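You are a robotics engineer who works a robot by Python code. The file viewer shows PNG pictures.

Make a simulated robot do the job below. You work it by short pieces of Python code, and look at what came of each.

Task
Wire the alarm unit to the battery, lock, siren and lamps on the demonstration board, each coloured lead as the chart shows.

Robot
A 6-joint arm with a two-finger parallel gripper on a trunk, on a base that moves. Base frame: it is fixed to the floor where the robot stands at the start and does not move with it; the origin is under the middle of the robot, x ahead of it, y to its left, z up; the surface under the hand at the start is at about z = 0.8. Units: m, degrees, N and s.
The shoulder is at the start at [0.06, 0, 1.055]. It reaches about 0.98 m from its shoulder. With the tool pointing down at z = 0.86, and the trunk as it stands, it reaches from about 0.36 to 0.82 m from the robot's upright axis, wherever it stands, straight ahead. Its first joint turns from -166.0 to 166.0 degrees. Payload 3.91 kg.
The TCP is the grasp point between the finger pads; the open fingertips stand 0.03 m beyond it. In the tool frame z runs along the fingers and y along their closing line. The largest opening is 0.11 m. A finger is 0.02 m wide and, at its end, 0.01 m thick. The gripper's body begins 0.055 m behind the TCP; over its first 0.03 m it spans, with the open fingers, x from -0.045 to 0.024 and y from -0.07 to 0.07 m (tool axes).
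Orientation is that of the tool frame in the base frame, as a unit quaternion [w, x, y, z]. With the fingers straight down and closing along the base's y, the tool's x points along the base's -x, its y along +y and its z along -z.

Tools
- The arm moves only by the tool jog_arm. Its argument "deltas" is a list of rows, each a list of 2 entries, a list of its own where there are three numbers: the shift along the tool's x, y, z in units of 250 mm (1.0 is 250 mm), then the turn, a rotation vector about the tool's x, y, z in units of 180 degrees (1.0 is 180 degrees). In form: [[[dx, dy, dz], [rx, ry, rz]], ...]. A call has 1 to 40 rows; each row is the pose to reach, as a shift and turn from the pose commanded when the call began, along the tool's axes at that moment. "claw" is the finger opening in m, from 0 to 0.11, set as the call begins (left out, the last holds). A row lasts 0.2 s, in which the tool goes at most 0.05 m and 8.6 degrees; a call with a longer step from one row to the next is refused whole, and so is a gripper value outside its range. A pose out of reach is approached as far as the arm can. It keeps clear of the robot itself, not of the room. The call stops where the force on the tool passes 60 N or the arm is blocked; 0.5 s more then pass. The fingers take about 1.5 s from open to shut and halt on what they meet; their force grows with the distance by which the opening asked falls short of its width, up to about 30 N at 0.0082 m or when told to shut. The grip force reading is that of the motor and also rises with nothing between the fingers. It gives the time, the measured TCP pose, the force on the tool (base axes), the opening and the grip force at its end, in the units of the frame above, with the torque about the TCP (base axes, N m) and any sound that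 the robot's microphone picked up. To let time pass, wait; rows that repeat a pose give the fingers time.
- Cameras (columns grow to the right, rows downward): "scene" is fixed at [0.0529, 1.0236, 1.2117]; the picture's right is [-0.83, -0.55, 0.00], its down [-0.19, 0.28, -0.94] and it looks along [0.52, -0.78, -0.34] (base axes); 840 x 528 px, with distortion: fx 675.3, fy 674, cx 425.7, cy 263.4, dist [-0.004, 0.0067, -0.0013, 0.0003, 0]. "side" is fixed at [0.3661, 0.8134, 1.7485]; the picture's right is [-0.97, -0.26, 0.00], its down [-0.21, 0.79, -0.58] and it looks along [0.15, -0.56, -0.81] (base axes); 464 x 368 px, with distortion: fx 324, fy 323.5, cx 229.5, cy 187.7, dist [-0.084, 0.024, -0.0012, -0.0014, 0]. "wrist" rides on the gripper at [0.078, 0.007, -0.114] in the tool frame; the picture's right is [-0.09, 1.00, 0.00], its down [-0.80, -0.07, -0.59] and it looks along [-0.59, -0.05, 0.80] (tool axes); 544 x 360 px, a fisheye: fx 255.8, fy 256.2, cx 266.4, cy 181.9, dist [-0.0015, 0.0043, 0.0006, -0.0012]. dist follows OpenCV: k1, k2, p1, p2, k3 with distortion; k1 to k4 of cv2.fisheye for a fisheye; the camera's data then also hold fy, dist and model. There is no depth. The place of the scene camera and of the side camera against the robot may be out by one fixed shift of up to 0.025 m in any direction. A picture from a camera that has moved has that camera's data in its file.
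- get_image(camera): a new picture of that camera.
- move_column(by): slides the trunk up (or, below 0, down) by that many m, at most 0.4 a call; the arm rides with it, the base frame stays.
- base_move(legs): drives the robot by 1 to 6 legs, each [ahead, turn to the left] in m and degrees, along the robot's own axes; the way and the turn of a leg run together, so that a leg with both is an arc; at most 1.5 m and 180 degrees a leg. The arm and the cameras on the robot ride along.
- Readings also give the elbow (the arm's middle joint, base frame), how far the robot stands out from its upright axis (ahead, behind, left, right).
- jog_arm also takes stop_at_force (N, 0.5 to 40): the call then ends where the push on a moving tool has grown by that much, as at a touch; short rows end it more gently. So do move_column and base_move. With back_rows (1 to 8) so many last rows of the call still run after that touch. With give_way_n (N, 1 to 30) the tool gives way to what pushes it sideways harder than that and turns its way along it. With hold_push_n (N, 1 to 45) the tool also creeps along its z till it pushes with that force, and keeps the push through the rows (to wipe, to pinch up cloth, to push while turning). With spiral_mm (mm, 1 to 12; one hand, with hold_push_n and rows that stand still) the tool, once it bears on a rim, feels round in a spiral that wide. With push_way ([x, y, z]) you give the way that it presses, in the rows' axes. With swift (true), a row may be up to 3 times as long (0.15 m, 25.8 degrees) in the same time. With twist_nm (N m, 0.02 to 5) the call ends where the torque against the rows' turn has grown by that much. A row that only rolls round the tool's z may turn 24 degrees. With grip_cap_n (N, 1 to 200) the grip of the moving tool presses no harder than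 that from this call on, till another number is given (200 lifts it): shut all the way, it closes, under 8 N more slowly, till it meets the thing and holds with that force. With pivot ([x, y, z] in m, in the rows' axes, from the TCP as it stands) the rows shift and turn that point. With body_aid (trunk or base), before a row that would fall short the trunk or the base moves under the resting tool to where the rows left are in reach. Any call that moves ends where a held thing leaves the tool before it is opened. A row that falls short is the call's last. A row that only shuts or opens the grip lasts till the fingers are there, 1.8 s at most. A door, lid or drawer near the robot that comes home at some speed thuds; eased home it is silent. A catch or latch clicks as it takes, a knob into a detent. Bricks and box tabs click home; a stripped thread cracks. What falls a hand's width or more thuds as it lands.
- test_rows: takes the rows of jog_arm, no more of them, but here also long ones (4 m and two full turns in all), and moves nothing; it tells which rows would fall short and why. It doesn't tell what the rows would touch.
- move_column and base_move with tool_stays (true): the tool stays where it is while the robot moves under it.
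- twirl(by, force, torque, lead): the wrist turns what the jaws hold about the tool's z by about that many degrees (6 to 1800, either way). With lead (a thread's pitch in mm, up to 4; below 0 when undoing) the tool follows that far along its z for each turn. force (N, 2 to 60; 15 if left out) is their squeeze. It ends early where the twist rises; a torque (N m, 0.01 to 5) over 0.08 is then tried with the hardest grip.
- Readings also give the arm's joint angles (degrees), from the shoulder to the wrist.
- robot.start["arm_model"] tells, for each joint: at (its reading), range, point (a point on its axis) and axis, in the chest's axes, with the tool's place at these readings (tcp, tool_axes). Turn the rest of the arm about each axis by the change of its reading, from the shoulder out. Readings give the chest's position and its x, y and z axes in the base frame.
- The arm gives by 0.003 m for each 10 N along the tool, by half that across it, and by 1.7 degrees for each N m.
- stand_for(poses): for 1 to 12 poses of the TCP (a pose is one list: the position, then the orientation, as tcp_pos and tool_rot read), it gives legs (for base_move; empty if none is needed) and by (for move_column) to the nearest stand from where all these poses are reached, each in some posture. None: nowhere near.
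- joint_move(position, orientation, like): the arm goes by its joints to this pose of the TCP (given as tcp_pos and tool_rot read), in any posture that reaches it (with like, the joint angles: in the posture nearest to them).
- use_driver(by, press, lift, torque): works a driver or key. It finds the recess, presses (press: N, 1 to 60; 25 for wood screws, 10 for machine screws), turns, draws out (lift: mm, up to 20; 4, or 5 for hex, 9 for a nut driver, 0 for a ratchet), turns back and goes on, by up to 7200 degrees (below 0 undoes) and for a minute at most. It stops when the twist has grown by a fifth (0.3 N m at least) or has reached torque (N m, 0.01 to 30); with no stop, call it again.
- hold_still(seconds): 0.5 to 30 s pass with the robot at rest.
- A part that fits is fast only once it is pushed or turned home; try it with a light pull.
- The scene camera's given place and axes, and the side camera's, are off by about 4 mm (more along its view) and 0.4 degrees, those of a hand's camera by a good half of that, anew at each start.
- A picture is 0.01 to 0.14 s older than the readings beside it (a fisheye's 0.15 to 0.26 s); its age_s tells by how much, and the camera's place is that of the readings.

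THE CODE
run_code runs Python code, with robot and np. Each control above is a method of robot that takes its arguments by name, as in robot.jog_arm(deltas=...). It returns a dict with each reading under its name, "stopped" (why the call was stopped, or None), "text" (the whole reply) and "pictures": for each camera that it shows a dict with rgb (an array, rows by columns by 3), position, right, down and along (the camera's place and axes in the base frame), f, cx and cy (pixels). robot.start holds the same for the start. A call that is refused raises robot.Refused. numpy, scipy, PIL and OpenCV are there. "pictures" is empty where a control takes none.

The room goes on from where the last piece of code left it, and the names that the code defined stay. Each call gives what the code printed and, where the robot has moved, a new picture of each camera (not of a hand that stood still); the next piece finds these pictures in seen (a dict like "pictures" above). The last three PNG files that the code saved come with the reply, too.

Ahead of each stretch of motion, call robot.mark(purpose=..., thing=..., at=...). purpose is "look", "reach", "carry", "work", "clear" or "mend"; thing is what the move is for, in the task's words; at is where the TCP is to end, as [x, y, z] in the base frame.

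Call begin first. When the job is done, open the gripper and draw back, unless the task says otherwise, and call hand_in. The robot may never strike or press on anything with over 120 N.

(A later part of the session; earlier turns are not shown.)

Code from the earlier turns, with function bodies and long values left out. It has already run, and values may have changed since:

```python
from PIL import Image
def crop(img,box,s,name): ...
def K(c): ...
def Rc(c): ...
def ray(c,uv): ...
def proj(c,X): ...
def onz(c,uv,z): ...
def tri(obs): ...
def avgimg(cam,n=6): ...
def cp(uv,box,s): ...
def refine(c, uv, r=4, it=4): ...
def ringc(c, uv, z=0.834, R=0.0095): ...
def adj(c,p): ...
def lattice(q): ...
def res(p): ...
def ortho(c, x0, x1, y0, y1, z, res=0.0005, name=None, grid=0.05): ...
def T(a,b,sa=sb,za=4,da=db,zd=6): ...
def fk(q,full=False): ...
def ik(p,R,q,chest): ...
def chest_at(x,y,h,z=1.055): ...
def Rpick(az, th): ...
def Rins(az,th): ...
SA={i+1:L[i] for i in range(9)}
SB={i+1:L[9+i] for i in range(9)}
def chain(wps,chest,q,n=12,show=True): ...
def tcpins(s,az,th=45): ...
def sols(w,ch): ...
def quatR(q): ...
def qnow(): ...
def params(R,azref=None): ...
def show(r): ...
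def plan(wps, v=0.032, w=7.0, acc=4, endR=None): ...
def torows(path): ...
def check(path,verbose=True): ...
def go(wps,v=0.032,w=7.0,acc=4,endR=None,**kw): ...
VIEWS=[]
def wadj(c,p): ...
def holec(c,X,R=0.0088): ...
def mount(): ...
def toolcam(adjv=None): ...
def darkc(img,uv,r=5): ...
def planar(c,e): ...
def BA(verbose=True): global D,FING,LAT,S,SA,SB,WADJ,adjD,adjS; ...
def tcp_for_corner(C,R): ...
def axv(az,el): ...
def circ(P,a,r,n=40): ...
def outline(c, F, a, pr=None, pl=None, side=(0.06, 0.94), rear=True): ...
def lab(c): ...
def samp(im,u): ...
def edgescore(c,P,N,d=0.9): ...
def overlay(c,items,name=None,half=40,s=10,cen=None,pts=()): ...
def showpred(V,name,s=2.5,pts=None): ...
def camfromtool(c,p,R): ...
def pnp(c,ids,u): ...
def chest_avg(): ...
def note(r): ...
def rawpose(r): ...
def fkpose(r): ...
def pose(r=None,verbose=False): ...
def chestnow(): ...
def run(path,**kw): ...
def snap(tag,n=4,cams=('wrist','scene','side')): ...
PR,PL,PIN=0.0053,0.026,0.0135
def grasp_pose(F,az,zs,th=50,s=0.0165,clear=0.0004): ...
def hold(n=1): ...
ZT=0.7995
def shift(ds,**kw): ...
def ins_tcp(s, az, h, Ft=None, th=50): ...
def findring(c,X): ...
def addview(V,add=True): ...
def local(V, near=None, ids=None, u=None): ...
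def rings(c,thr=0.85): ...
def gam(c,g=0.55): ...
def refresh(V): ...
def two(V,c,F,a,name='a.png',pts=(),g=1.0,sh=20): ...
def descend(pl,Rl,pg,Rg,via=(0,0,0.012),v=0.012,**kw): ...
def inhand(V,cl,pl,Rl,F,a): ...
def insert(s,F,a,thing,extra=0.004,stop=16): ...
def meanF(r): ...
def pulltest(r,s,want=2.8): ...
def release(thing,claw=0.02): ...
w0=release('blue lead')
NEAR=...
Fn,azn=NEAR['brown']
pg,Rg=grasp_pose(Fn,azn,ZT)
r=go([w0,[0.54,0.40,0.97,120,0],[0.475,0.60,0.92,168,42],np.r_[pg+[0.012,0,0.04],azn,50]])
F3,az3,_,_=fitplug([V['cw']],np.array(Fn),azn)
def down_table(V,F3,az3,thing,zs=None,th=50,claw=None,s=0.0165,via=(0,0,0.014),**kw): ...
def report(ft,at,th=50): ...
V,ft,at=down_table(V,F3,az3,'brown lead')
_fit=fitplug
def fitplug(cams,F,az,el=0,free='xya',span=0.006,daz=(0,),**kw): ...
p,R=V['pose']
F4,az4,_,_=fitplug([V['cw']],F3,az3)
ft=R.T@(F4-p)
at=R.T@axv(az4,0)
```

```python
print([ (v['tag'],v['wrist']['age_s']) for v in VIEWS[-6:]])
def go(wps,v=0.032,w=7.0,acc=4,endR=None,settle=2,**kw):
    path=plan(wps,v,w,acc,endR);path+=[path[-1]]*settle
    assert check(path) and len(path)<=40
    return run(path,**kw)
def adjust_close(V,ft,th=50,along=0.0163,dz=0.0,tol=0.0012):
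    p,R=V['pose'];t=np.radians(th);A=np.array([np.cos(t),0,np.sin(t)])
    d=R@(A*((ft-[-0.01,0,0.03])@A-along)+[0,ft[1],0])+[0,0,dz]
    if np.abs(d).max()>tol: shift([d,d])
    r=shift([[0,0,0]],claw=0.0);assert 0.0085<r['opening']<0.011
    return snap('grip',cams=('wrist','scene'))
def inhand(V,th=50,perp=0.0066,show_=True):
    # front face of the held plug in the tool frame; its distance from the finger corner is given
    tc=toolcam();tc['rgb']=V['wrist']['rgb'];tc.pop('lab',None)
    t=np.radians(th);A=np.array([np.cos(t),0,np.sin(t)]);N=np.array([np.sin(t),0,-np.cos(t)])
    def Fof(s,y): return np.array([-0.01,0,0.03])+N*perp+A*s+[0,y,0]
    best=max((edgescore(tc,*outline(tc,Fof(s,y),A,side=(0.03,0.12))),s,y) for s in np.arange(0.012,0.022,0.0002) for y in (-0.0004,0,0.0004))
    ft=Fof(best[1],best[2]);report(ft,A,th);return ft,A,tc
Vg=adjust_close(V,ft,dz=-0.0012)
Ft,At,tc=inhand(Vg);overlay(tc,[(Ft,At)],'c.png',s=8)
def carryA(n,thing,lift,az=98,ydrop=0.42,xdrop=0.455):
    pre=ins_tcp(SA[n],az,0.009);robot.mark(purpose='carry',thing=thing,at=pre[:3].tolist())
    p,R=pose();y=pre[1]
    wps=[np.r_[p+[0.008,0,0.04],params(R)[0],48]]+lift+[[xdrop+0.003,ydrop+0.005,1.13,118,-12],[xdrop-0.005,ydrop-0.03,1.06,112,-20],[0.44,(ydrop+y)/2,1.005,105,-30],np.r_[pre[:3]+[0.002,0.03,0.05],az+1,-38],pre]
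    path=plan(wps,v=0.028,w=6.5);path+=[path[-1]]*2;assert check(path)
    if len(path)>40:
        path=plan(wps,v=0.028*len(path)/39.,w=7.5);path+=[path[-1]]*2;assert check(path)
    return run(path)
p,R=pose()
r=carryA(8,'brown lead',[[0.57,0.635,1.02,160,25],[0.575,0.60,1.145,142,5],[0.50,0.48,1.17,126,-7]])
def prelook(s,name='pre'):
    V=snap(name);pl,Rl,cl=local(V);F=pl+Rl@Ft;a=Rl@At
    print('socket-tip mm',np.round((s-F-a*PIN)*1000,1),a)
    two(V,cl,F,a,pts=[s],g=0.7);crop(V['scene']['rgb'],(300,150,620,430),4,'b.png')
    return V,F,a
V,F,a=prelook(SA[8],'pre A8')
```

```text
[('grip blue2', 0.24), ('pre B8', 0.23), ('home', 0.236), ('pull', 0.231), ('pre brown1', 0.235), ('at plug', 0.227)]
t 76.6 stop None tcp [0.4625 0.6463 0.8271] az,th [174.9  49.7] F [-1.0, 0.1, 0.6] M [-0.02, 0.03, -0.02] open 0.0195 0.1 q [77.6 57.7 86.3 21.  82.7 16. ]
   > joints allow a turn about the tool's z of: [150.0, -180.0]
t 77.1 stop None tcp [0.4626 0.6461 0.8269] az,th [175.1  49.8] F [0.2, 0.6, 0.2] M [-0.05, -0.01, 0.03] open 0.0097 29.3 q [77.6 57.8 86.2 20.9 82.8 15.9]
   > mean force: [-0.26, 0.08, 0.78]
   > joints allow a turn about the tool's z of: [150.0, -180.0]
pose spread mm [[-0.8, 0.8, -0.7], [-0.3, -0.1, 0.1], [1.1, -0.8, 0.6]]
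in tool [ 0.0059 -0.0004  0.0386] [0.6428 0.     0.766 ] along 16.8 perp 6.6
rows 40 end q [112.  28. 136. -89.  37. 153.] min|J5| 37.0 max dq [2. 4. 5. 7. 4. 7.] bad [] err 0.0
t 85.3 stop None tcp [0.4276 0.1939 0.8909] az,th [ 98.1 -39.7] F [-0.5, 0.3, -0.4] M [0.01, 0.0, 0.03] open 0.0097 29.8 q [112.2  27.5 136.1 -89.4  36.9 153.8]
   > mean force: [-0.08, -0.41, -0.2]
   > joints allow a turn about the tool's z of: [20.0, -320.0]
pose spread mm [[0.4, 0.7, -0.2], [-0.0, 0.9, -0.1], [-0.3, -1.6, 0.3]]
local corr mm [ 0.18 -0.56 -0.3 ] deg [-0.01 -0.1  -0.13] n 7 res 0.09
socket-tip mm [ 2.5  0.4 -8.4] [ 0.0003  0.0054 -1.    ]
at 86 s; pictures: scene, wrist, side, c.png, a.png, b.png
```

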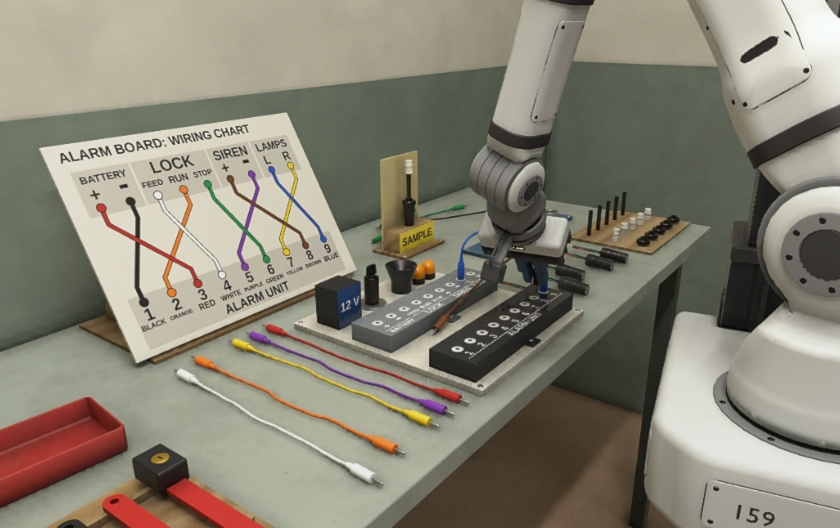

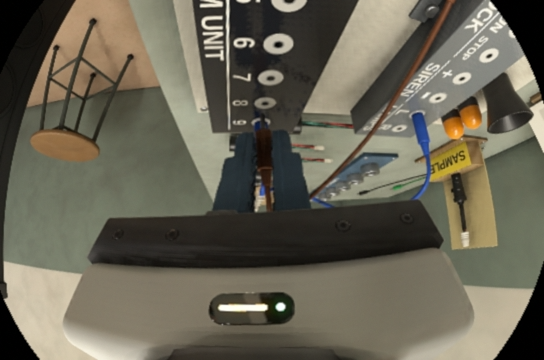

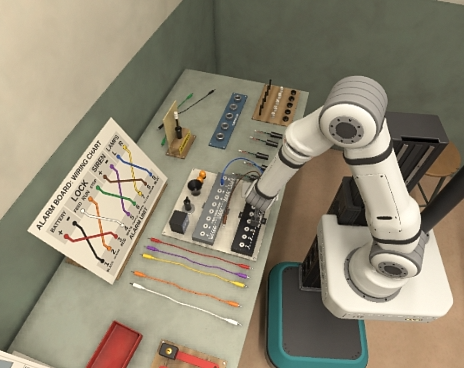

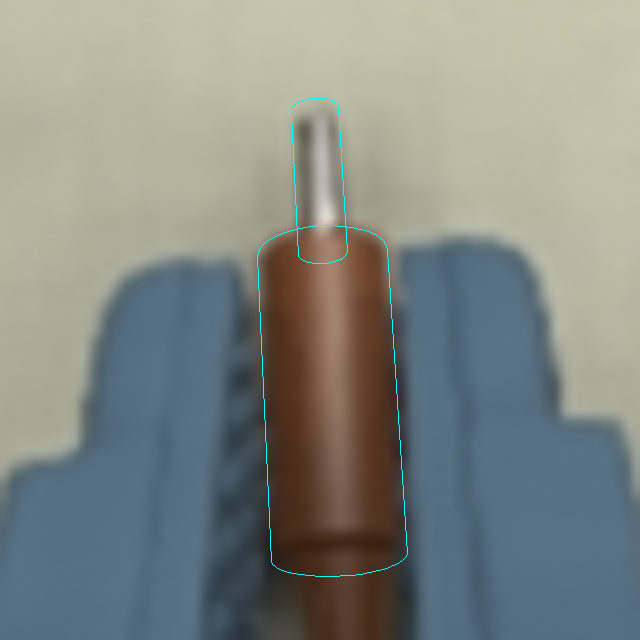

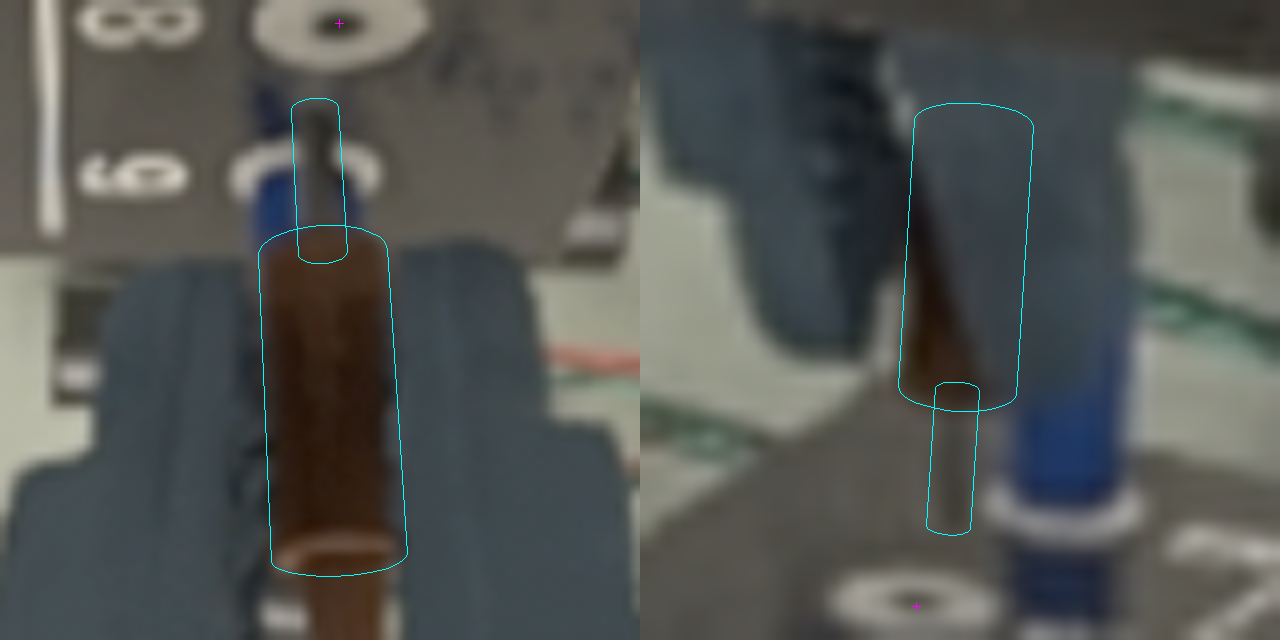

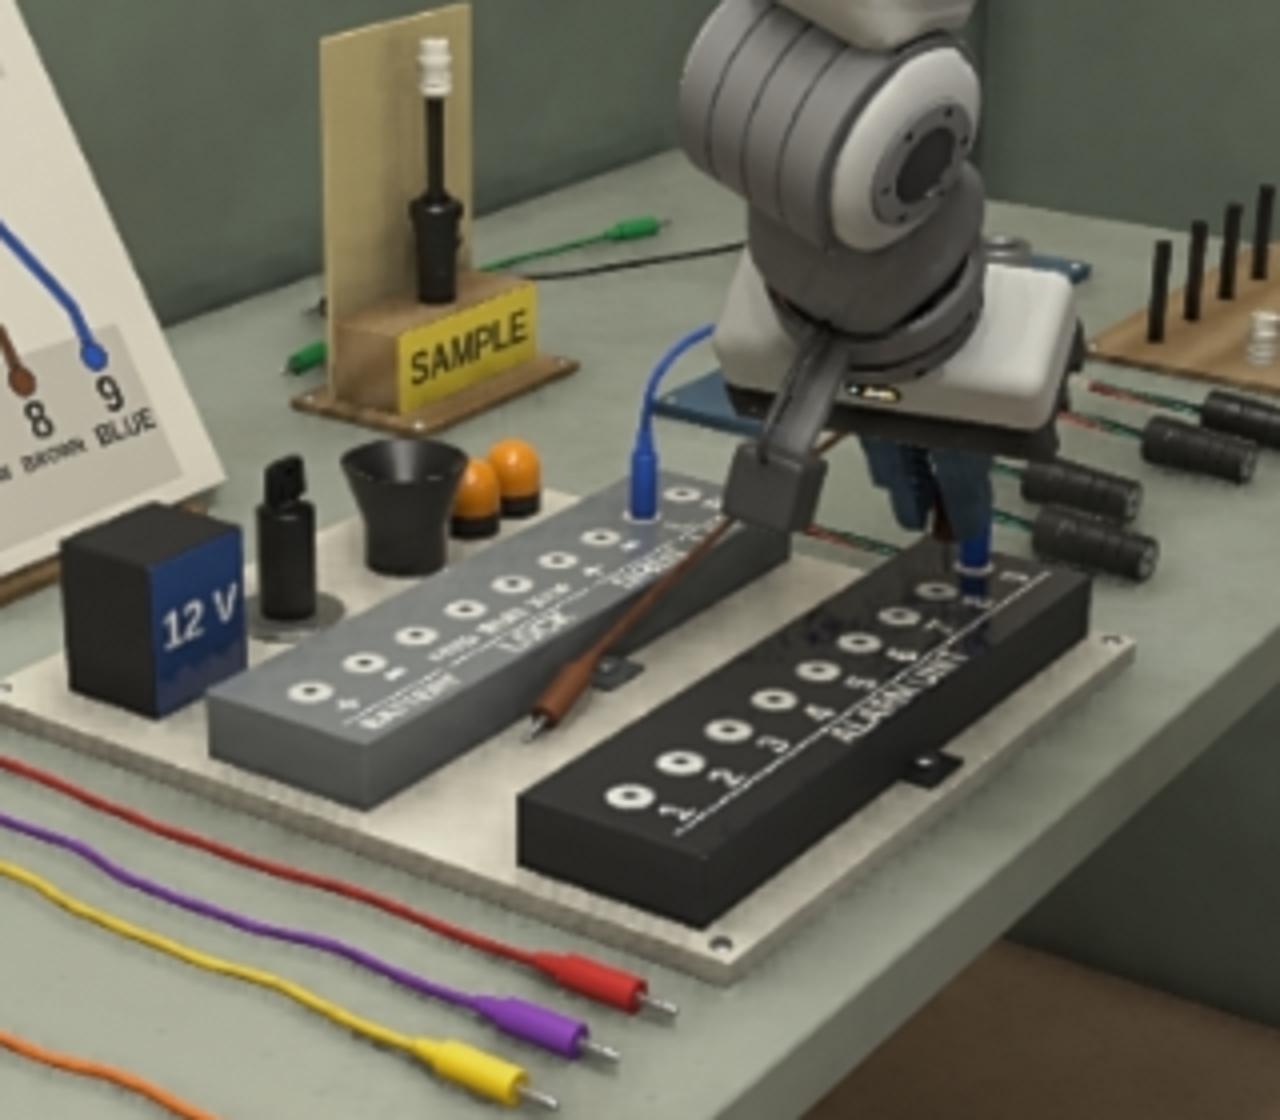

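```python
addview(V)
r,V=insert(SA[8],F,a,'brown lead')
assert 'snap' in r['text']
r=pulltest(r,SA[8])
crop(V['scene']['rgb'],(340,170,620,400),5,'b.png')
```

```text
rings [(5, 0.98), (6, 0.98), (7, 0.96), (13, 0.91), (14, 0.91), (15, 0.91), (17, 0.91)]
t 88.5 stop stopped in row 11: the force on the tool changed by as much as was asked; the commanded pose now lies on the row's line, as far along as the tool got tcp [0.4303 0.1951 0.8695] az,th [ 97.9 -39.9] F [0.1, -0.1, 1.2] M [-0.01, 0.01, -0.04] open 0.0097 29.9 q [111.9  31.2 135.5 -93.2  37.3 159.1]
   > mean force: [-3.1, 4.5, 11.96]
   > joints allow a turn about the tool's z of: [10.0, -330.0]
   > heard: snap
   > stopped in row 11: the force on the tool changed by as much as was asked; the commanded pose now lies on the row's line, as far along as the tool got
pose spread mm [[0.1, 1.2, -0.6], [-0.2, 0.4, -0.1], [0.1, -1.6, 0.8]]
local corr mm [ 0.02 -1.26 -1.02] deg [-0.11 -0.05 -0.05] n 7 res 0.3
face-socket mm [-0.1 -0.1 -0.1]
t 89.6 stop None tcp [0.4305 0.1941 0.8748] az,th [ 97.8 -39.8] F [-2.3, 0.0, -3.4] M [0.1, 0.15, -0.06] open 0.0097 30.2 q [112.   30.4 135.3 -91.5  37.2 157. ]
   > mean force: [-2.68, 0.36, -6.93]
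   > joints allow a turn about the tool's z of: [10.0, -330.0]
pose spread mm [[0.0, 0.7, -0.1], [-0.0, 0.8, -0.2], [-0.0, -1.5, 0.4]]
local corr mm [ 0.13 -0.61 -2.18] deg [ 0.06  0.05 -0.04] n 7 res 0.27
face-socket mm [ 0.  -0.4  4. ]
at 90 s; pictures: scene, wrist, side, a.png, b.png
```

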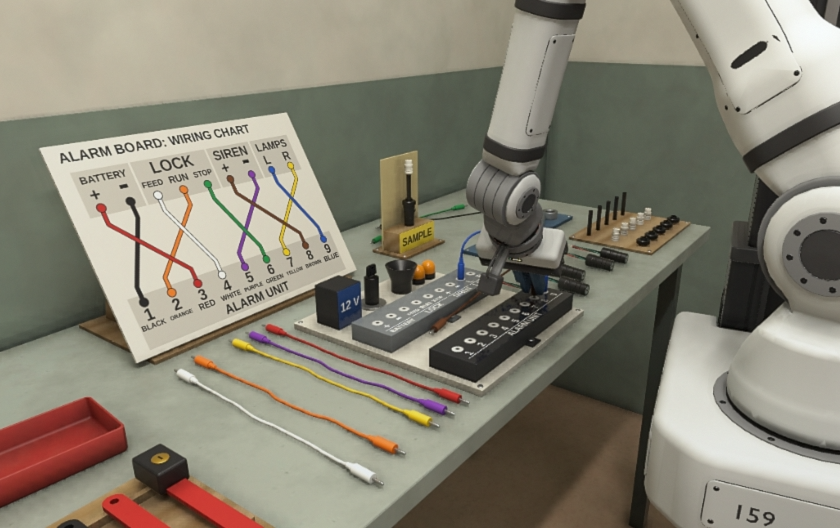

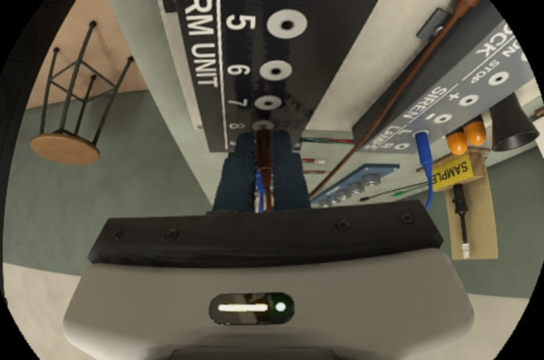

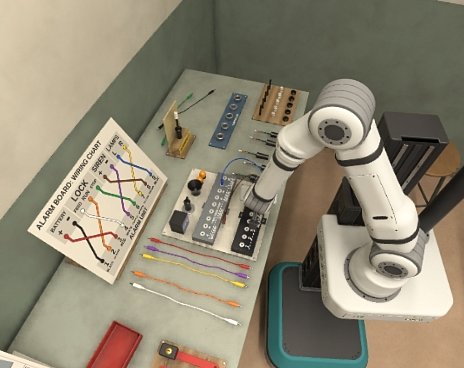

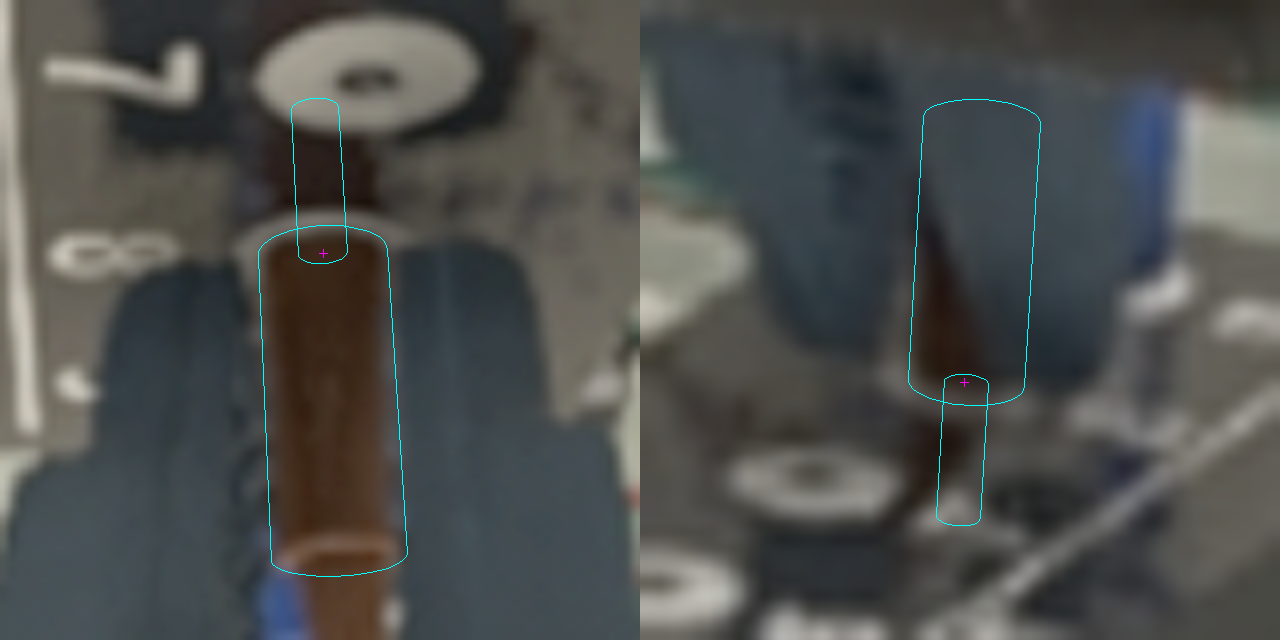

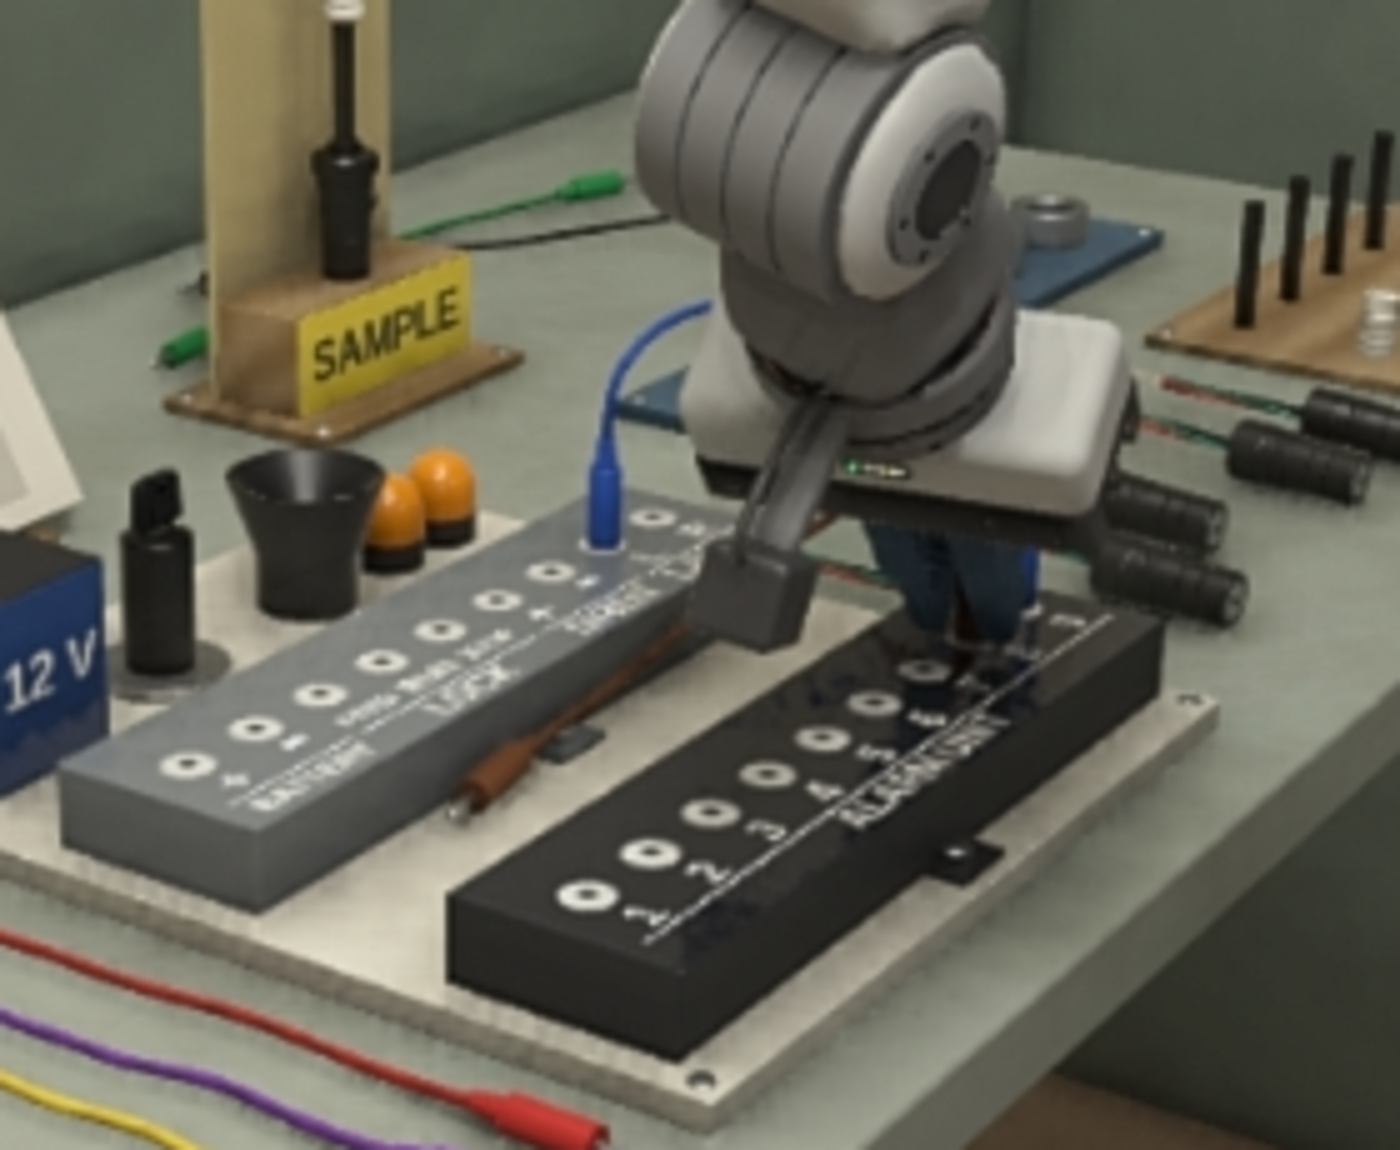

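```python
def meanF(r): return np.array(r['contact_force'] if r['stopped'] else r.get('mean force',r['contact_force']),float)
p=pose()[0];robot.mark(purpose='mend',thing='brown lead',at=(p+[0,0,-0.004]).tolist())
r=shift([[0,0,z] for z in (0.003,0.007,0.011,0.013,0.013,0.013)])
V,F,a=prelook(SA[8],'pre A8')
_ins=insert
def insert(s,F,a,thing,extra=0.0032,stop=18,purpose='work'):
    tip=F+a*PIN;d=s-tip;h0=-d[2];d=d+np.r_[-a[:2]*0.003,0]
    p=pose()[0];robot.mark(purpose=purpose,thing=thing,at=(p+[d[0],d[1],-h0-PIN]).tolist())
    zs=[h0*0.25,h0*0.55]+list(np.linspace(h0-0.001,h0+PIN+extra,7));zs+=[zs[-1]]*2
    ds=[[d[0]*(.7 if i==0 else 1),d[1]*(.7 if i==0 else 1),-z] for i,z in enumerate(zs)]
    r=shift(ds,stop_at_force=stop)
    V=snap('home',cams=('wrist','scene'));pl,Rl,cl=local(V);F=pl+Rl@Ft
    print('face-socket mm',np.round((F-s)*1000,1));two(V,cl,F,Rl@At,pts=[s],g=0.65)
    return r,V
def pulltest(r,s,want=2.6):
    f=meanF(r)[2];up=(f+want)*0.00040
    r=shift([[0,0,up*0.6]]+[[0,0,up]]*4)
    V=snap('pull',cams=('wrist',));pl,Rl,cl=local(V);F=pl+Rl@Ft
    print('face-socket mm',np.round((F-s)*1000,1));return r
r,V=insert(SA[8],F,a,'brown lead',purpose='mend')
```

```text
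t 90.9 stop None tcp [0.4299 0.1947 0.8889] az,th [ 98.  -39.9] F [0.9, -0.1, 0.4] M [0.0, 0.01, 0.0] open 0.0097 30.3 q [111.9  28.1 135.7 -89.3  37.2 154.1]
   > mean force: [-0.28, 0.1, 0.24]
   > joints allow a turn about the tool's z of: [10.0, -320.0]
   > heard: pop
pose spread mm [[0.2, 0.1, 0.1], [-0.3, 1.1, -0.5], [0.1, -1.1, 0.4]]
local corr mm [ 0.53 -0.64 -0.78] deg [-0.01 -0.06 -0.11] n 7 res 0.13
socket-tip mm [-0.1 -0.1 -6. ] [ 0.0007  0.0012 -1.    ]
t 93.3 stop None tcp [0.4304 0.1946 0.8689] az,th [ 97.9 -40.2] F [-1.9, 2.3, 8.8] M [-0.09, 0.02, 0.0] open 0.0097 29.6 q [111.8  31.4 135.4 -93.3  37.6 159.3]
   > mean force: [-2.13, 1.72, 8.41]
   > joints allow a turn about the tool's z of: [10.0, -330.0]
   > heard: snap
pose spread mm [[-0.5, 0.0, 0.1], [0.1, 0.8, 0.0], [0.4, -0.8, -0.1]]
local corr mm [-0.08 -0.68 -0.43] deg [-0.05 -0.03 -0.04] n 7 res 0.3
face-socket mm [-0.  -0.3  0. ]
at 93 s; pictures: scene, wrist, side, b.png, a.png
```

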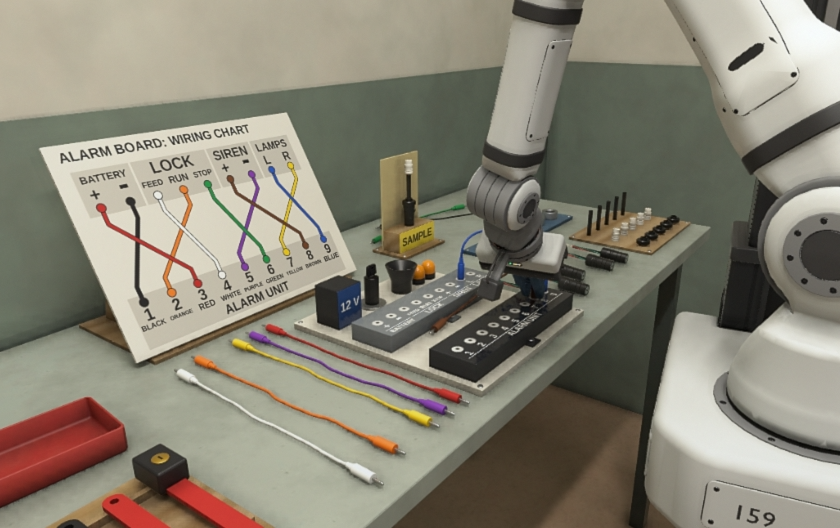

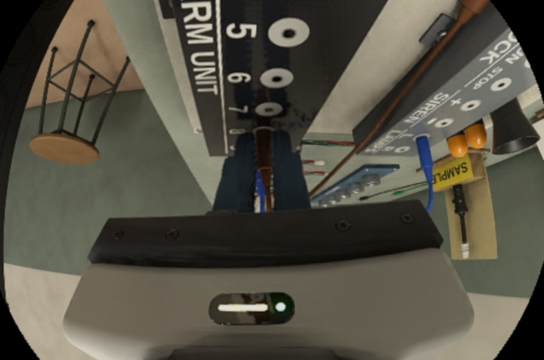

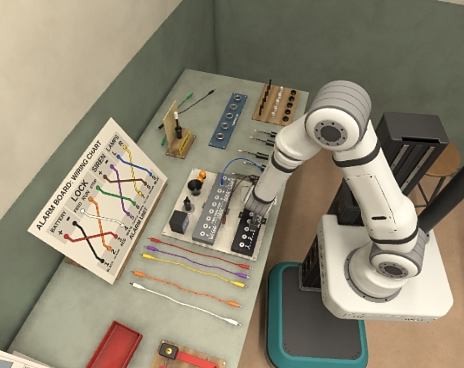

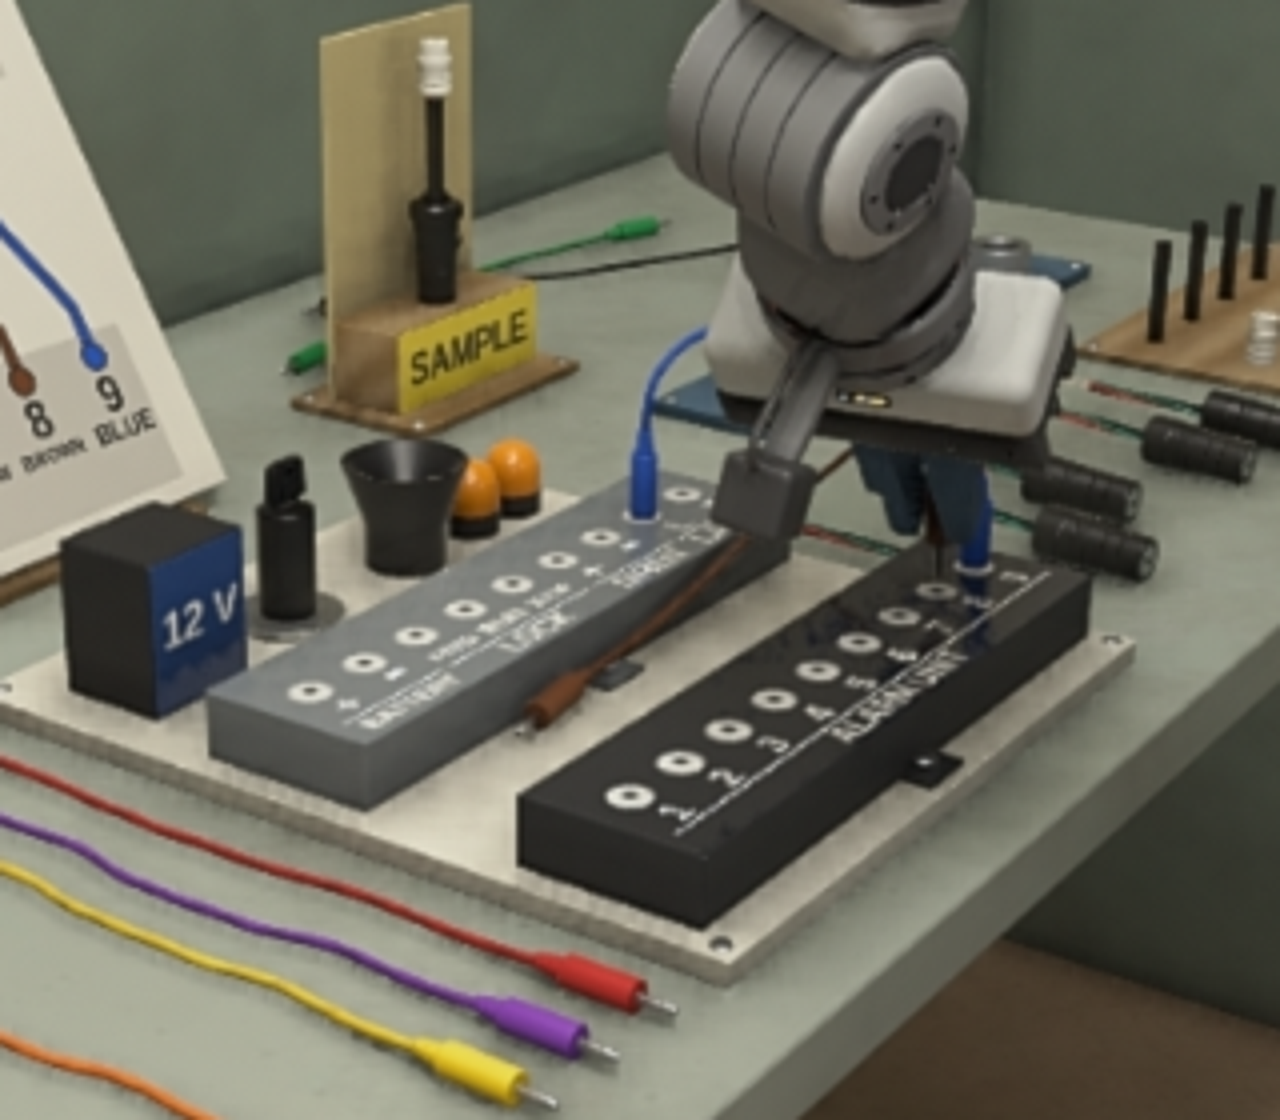

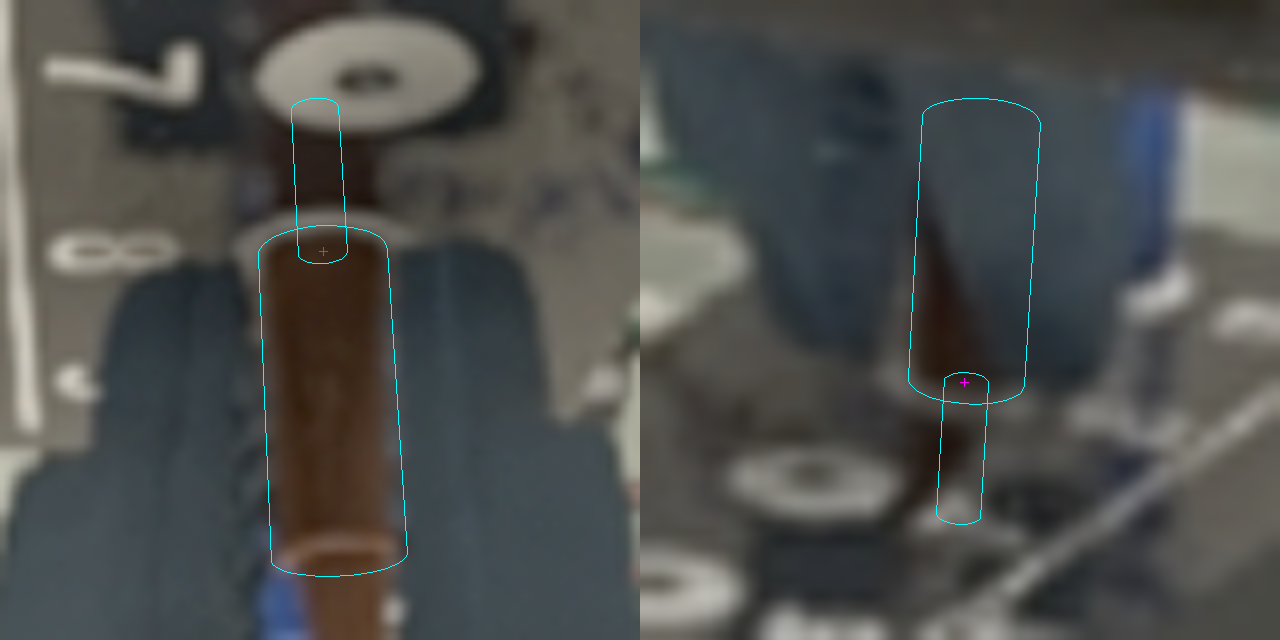

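```python
r=pulltest(r,SA[8])
V=snap('free brown')
F0=onz(V['S'],cp((540,715),(300,150),4),0.815);print(F0)
for z in (0.8148,0.818):
    F0=onz(V['S'],cp((540,715),(300,150),4),z)
    print(fitplug([V['S'],V['D']],F0,88,-8,free='xyzae',daz=(-10,0,10)))
Ff,azf,elf,_=fitplug([V['S']],onz(V['S'],cp((540,715),(300,150),4),0.8155),88,-8,free='xyae',daz=(-10,0,10));print(Ff,azf,elf)
Image.fromarray(np.hstack([overlay(gam(V['S'],.7),[(Ff,axv(azf,elf))],s=10,half=32),overlay(gam(V['D'],.7),[(Ff,axv(azf,elf))],s=16,half=20)])).save('a.png')
```

```text
t 94.4 stop None tcp [0.4304 0.1941 0.8696] az,th [ 98.  -39.6] F [0.8, 4.1, -2.9] M [0.18, -0.02, 0.04] open 0.0097 30.0 q [112.2  31.  135.5 -93.3  36.9 158.8]
   > mean force: [0.83, 3.03, -2.76]
   > joints allow a turn about the tool's z of: [10.0, -330.0]
pose spread mm [[-0.5, 0.1, -0.3], [-0.3, 0.5, 0.4], [0.9, -0.5, -0.1]]
local corr mm [-0.19 -0.68 -0.98] deg [-0.04  0.01 -0.07] n 7 res 0.22
face-socket mm [-0.1 -0.4 -0.1]
pose spread mm [[-0.5, 0.1, -0.3], [-0.3, 0.5, 0.4], [0.9, -0.5, -0.1]]
[0.5198 0.3078 0.815 ]
(array([0.52  , 0.3086, 0.8147]), np.float64(95.28725408659048), np.float64(-2.2397558675639093), np.float32(49.833244))
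(array([0.5222, 0.3068, 0.8109]), np.float64(87.13392409913118), np.float64(-17.666381174193674), np.float32(46.145157))
[0.5191 0.3115 0.8155] 87.39719377223486 -9.422324961810869
at 94 s; pictures: scene, wrist, side, a.png
```

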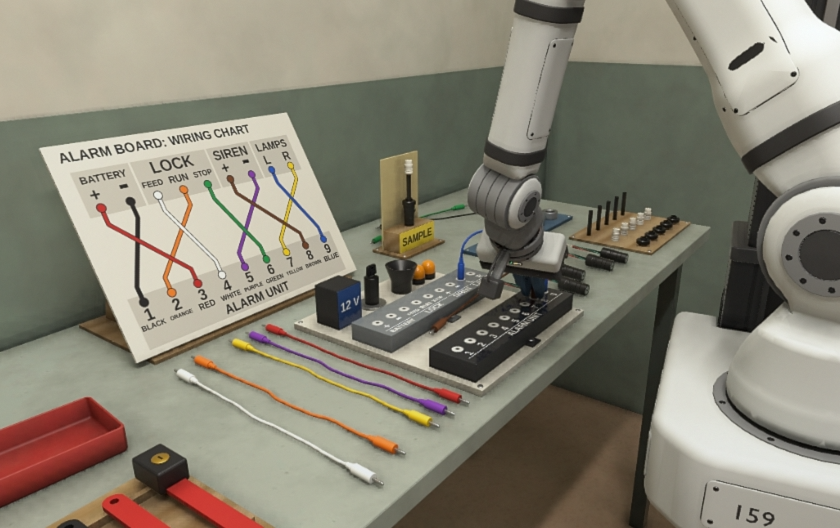

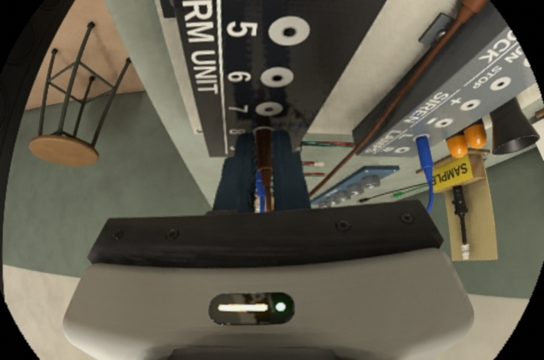

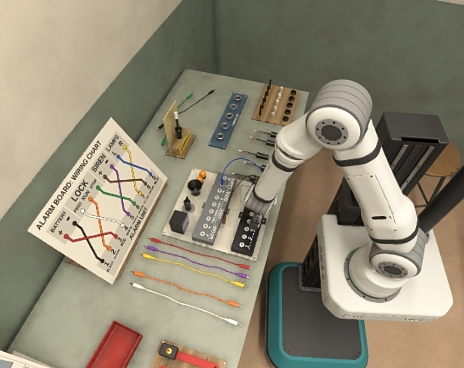

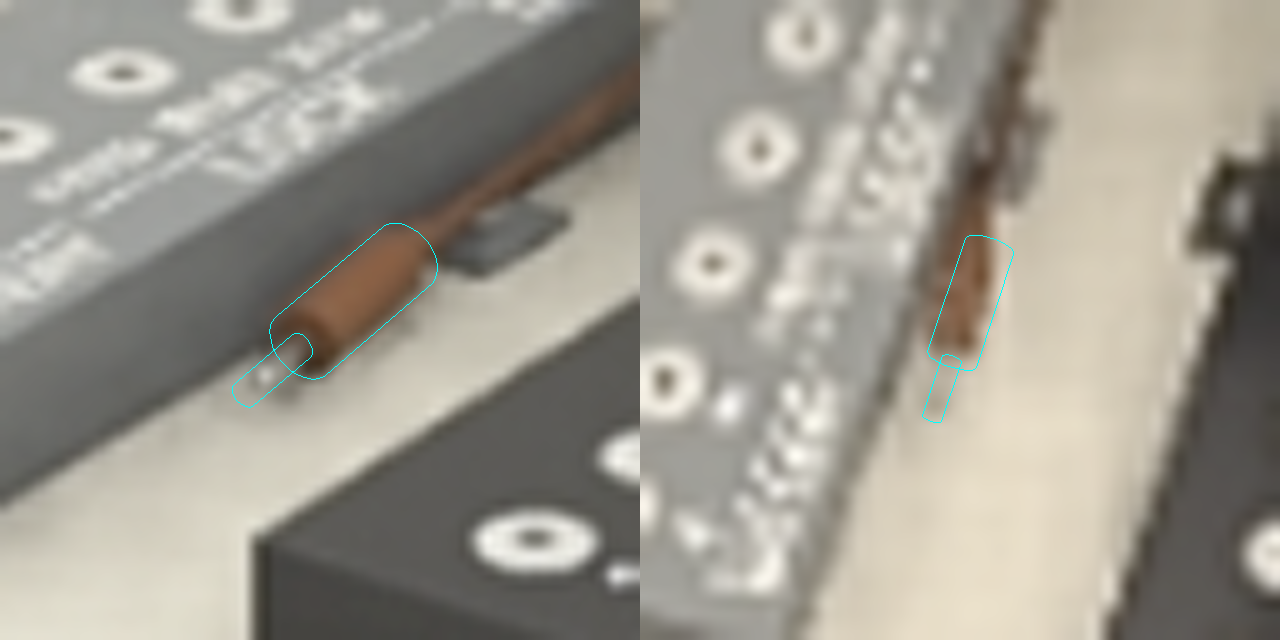

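```python
w0=release('brown lead',claw=0.024)
robot.mark(purpose='reach',thing='brown lead',at=[0.48,0.27,0.96])
r=go([w0,[0.455,0.275,0.965,92,-5],[0.485,0.265,0.955,86,25]])
V=snap('look brown cable')
crop(V['scene']['rgb'],(390,190,600,360),6,'a.png')
crop(V['wrist']['rgb'],(120,40,420,240),4.5,'b.png')
crop(V['side']['rgb'],(190,140,290,250),10,'c.png')
```

```text
t 95.2 stop None tcp [0.4297 0.1929 0.8701] az,th [ 98.1 -39.6] F [0.0, -0.3, 0.0] M [-0.01, 0.0, 0.01] open 0.0237 0.0 q [112.4  30.9 135.5 -93.3  36.8 158.6]
   > joints allow a turn about the tool's z of: [10.0, -330.0]
rows 17 end q [128.  26. 114.  28.  54.  47.] min|J5| 34.0 max dq [ 3.  4.  3. 15.  3. 15.] bad [] err 0.0
t 98.7 stop None tcp [0.4855 0.2655 0.9542] az,th [85.7 24.7] F [-0.1, -0.6, -0.4] M [-0.01, 0.0, -0.01] open 0.0237 0.1 q [127.6  25.7 114.3  28.4  53.8  47.2]
   > mean force: [0.13, -0.3, -0.16]
   > joints allow a turn about the tool's z of: [120.0, -220.0]
pose spread mm [[-0.5, -0.1, -0.5], [-0.3, 0.8, -0.3], [0.9, -0.7, 0.8]]
at 99 s; pictures: scene, wrist, side, a.png, b.png, c.png
```

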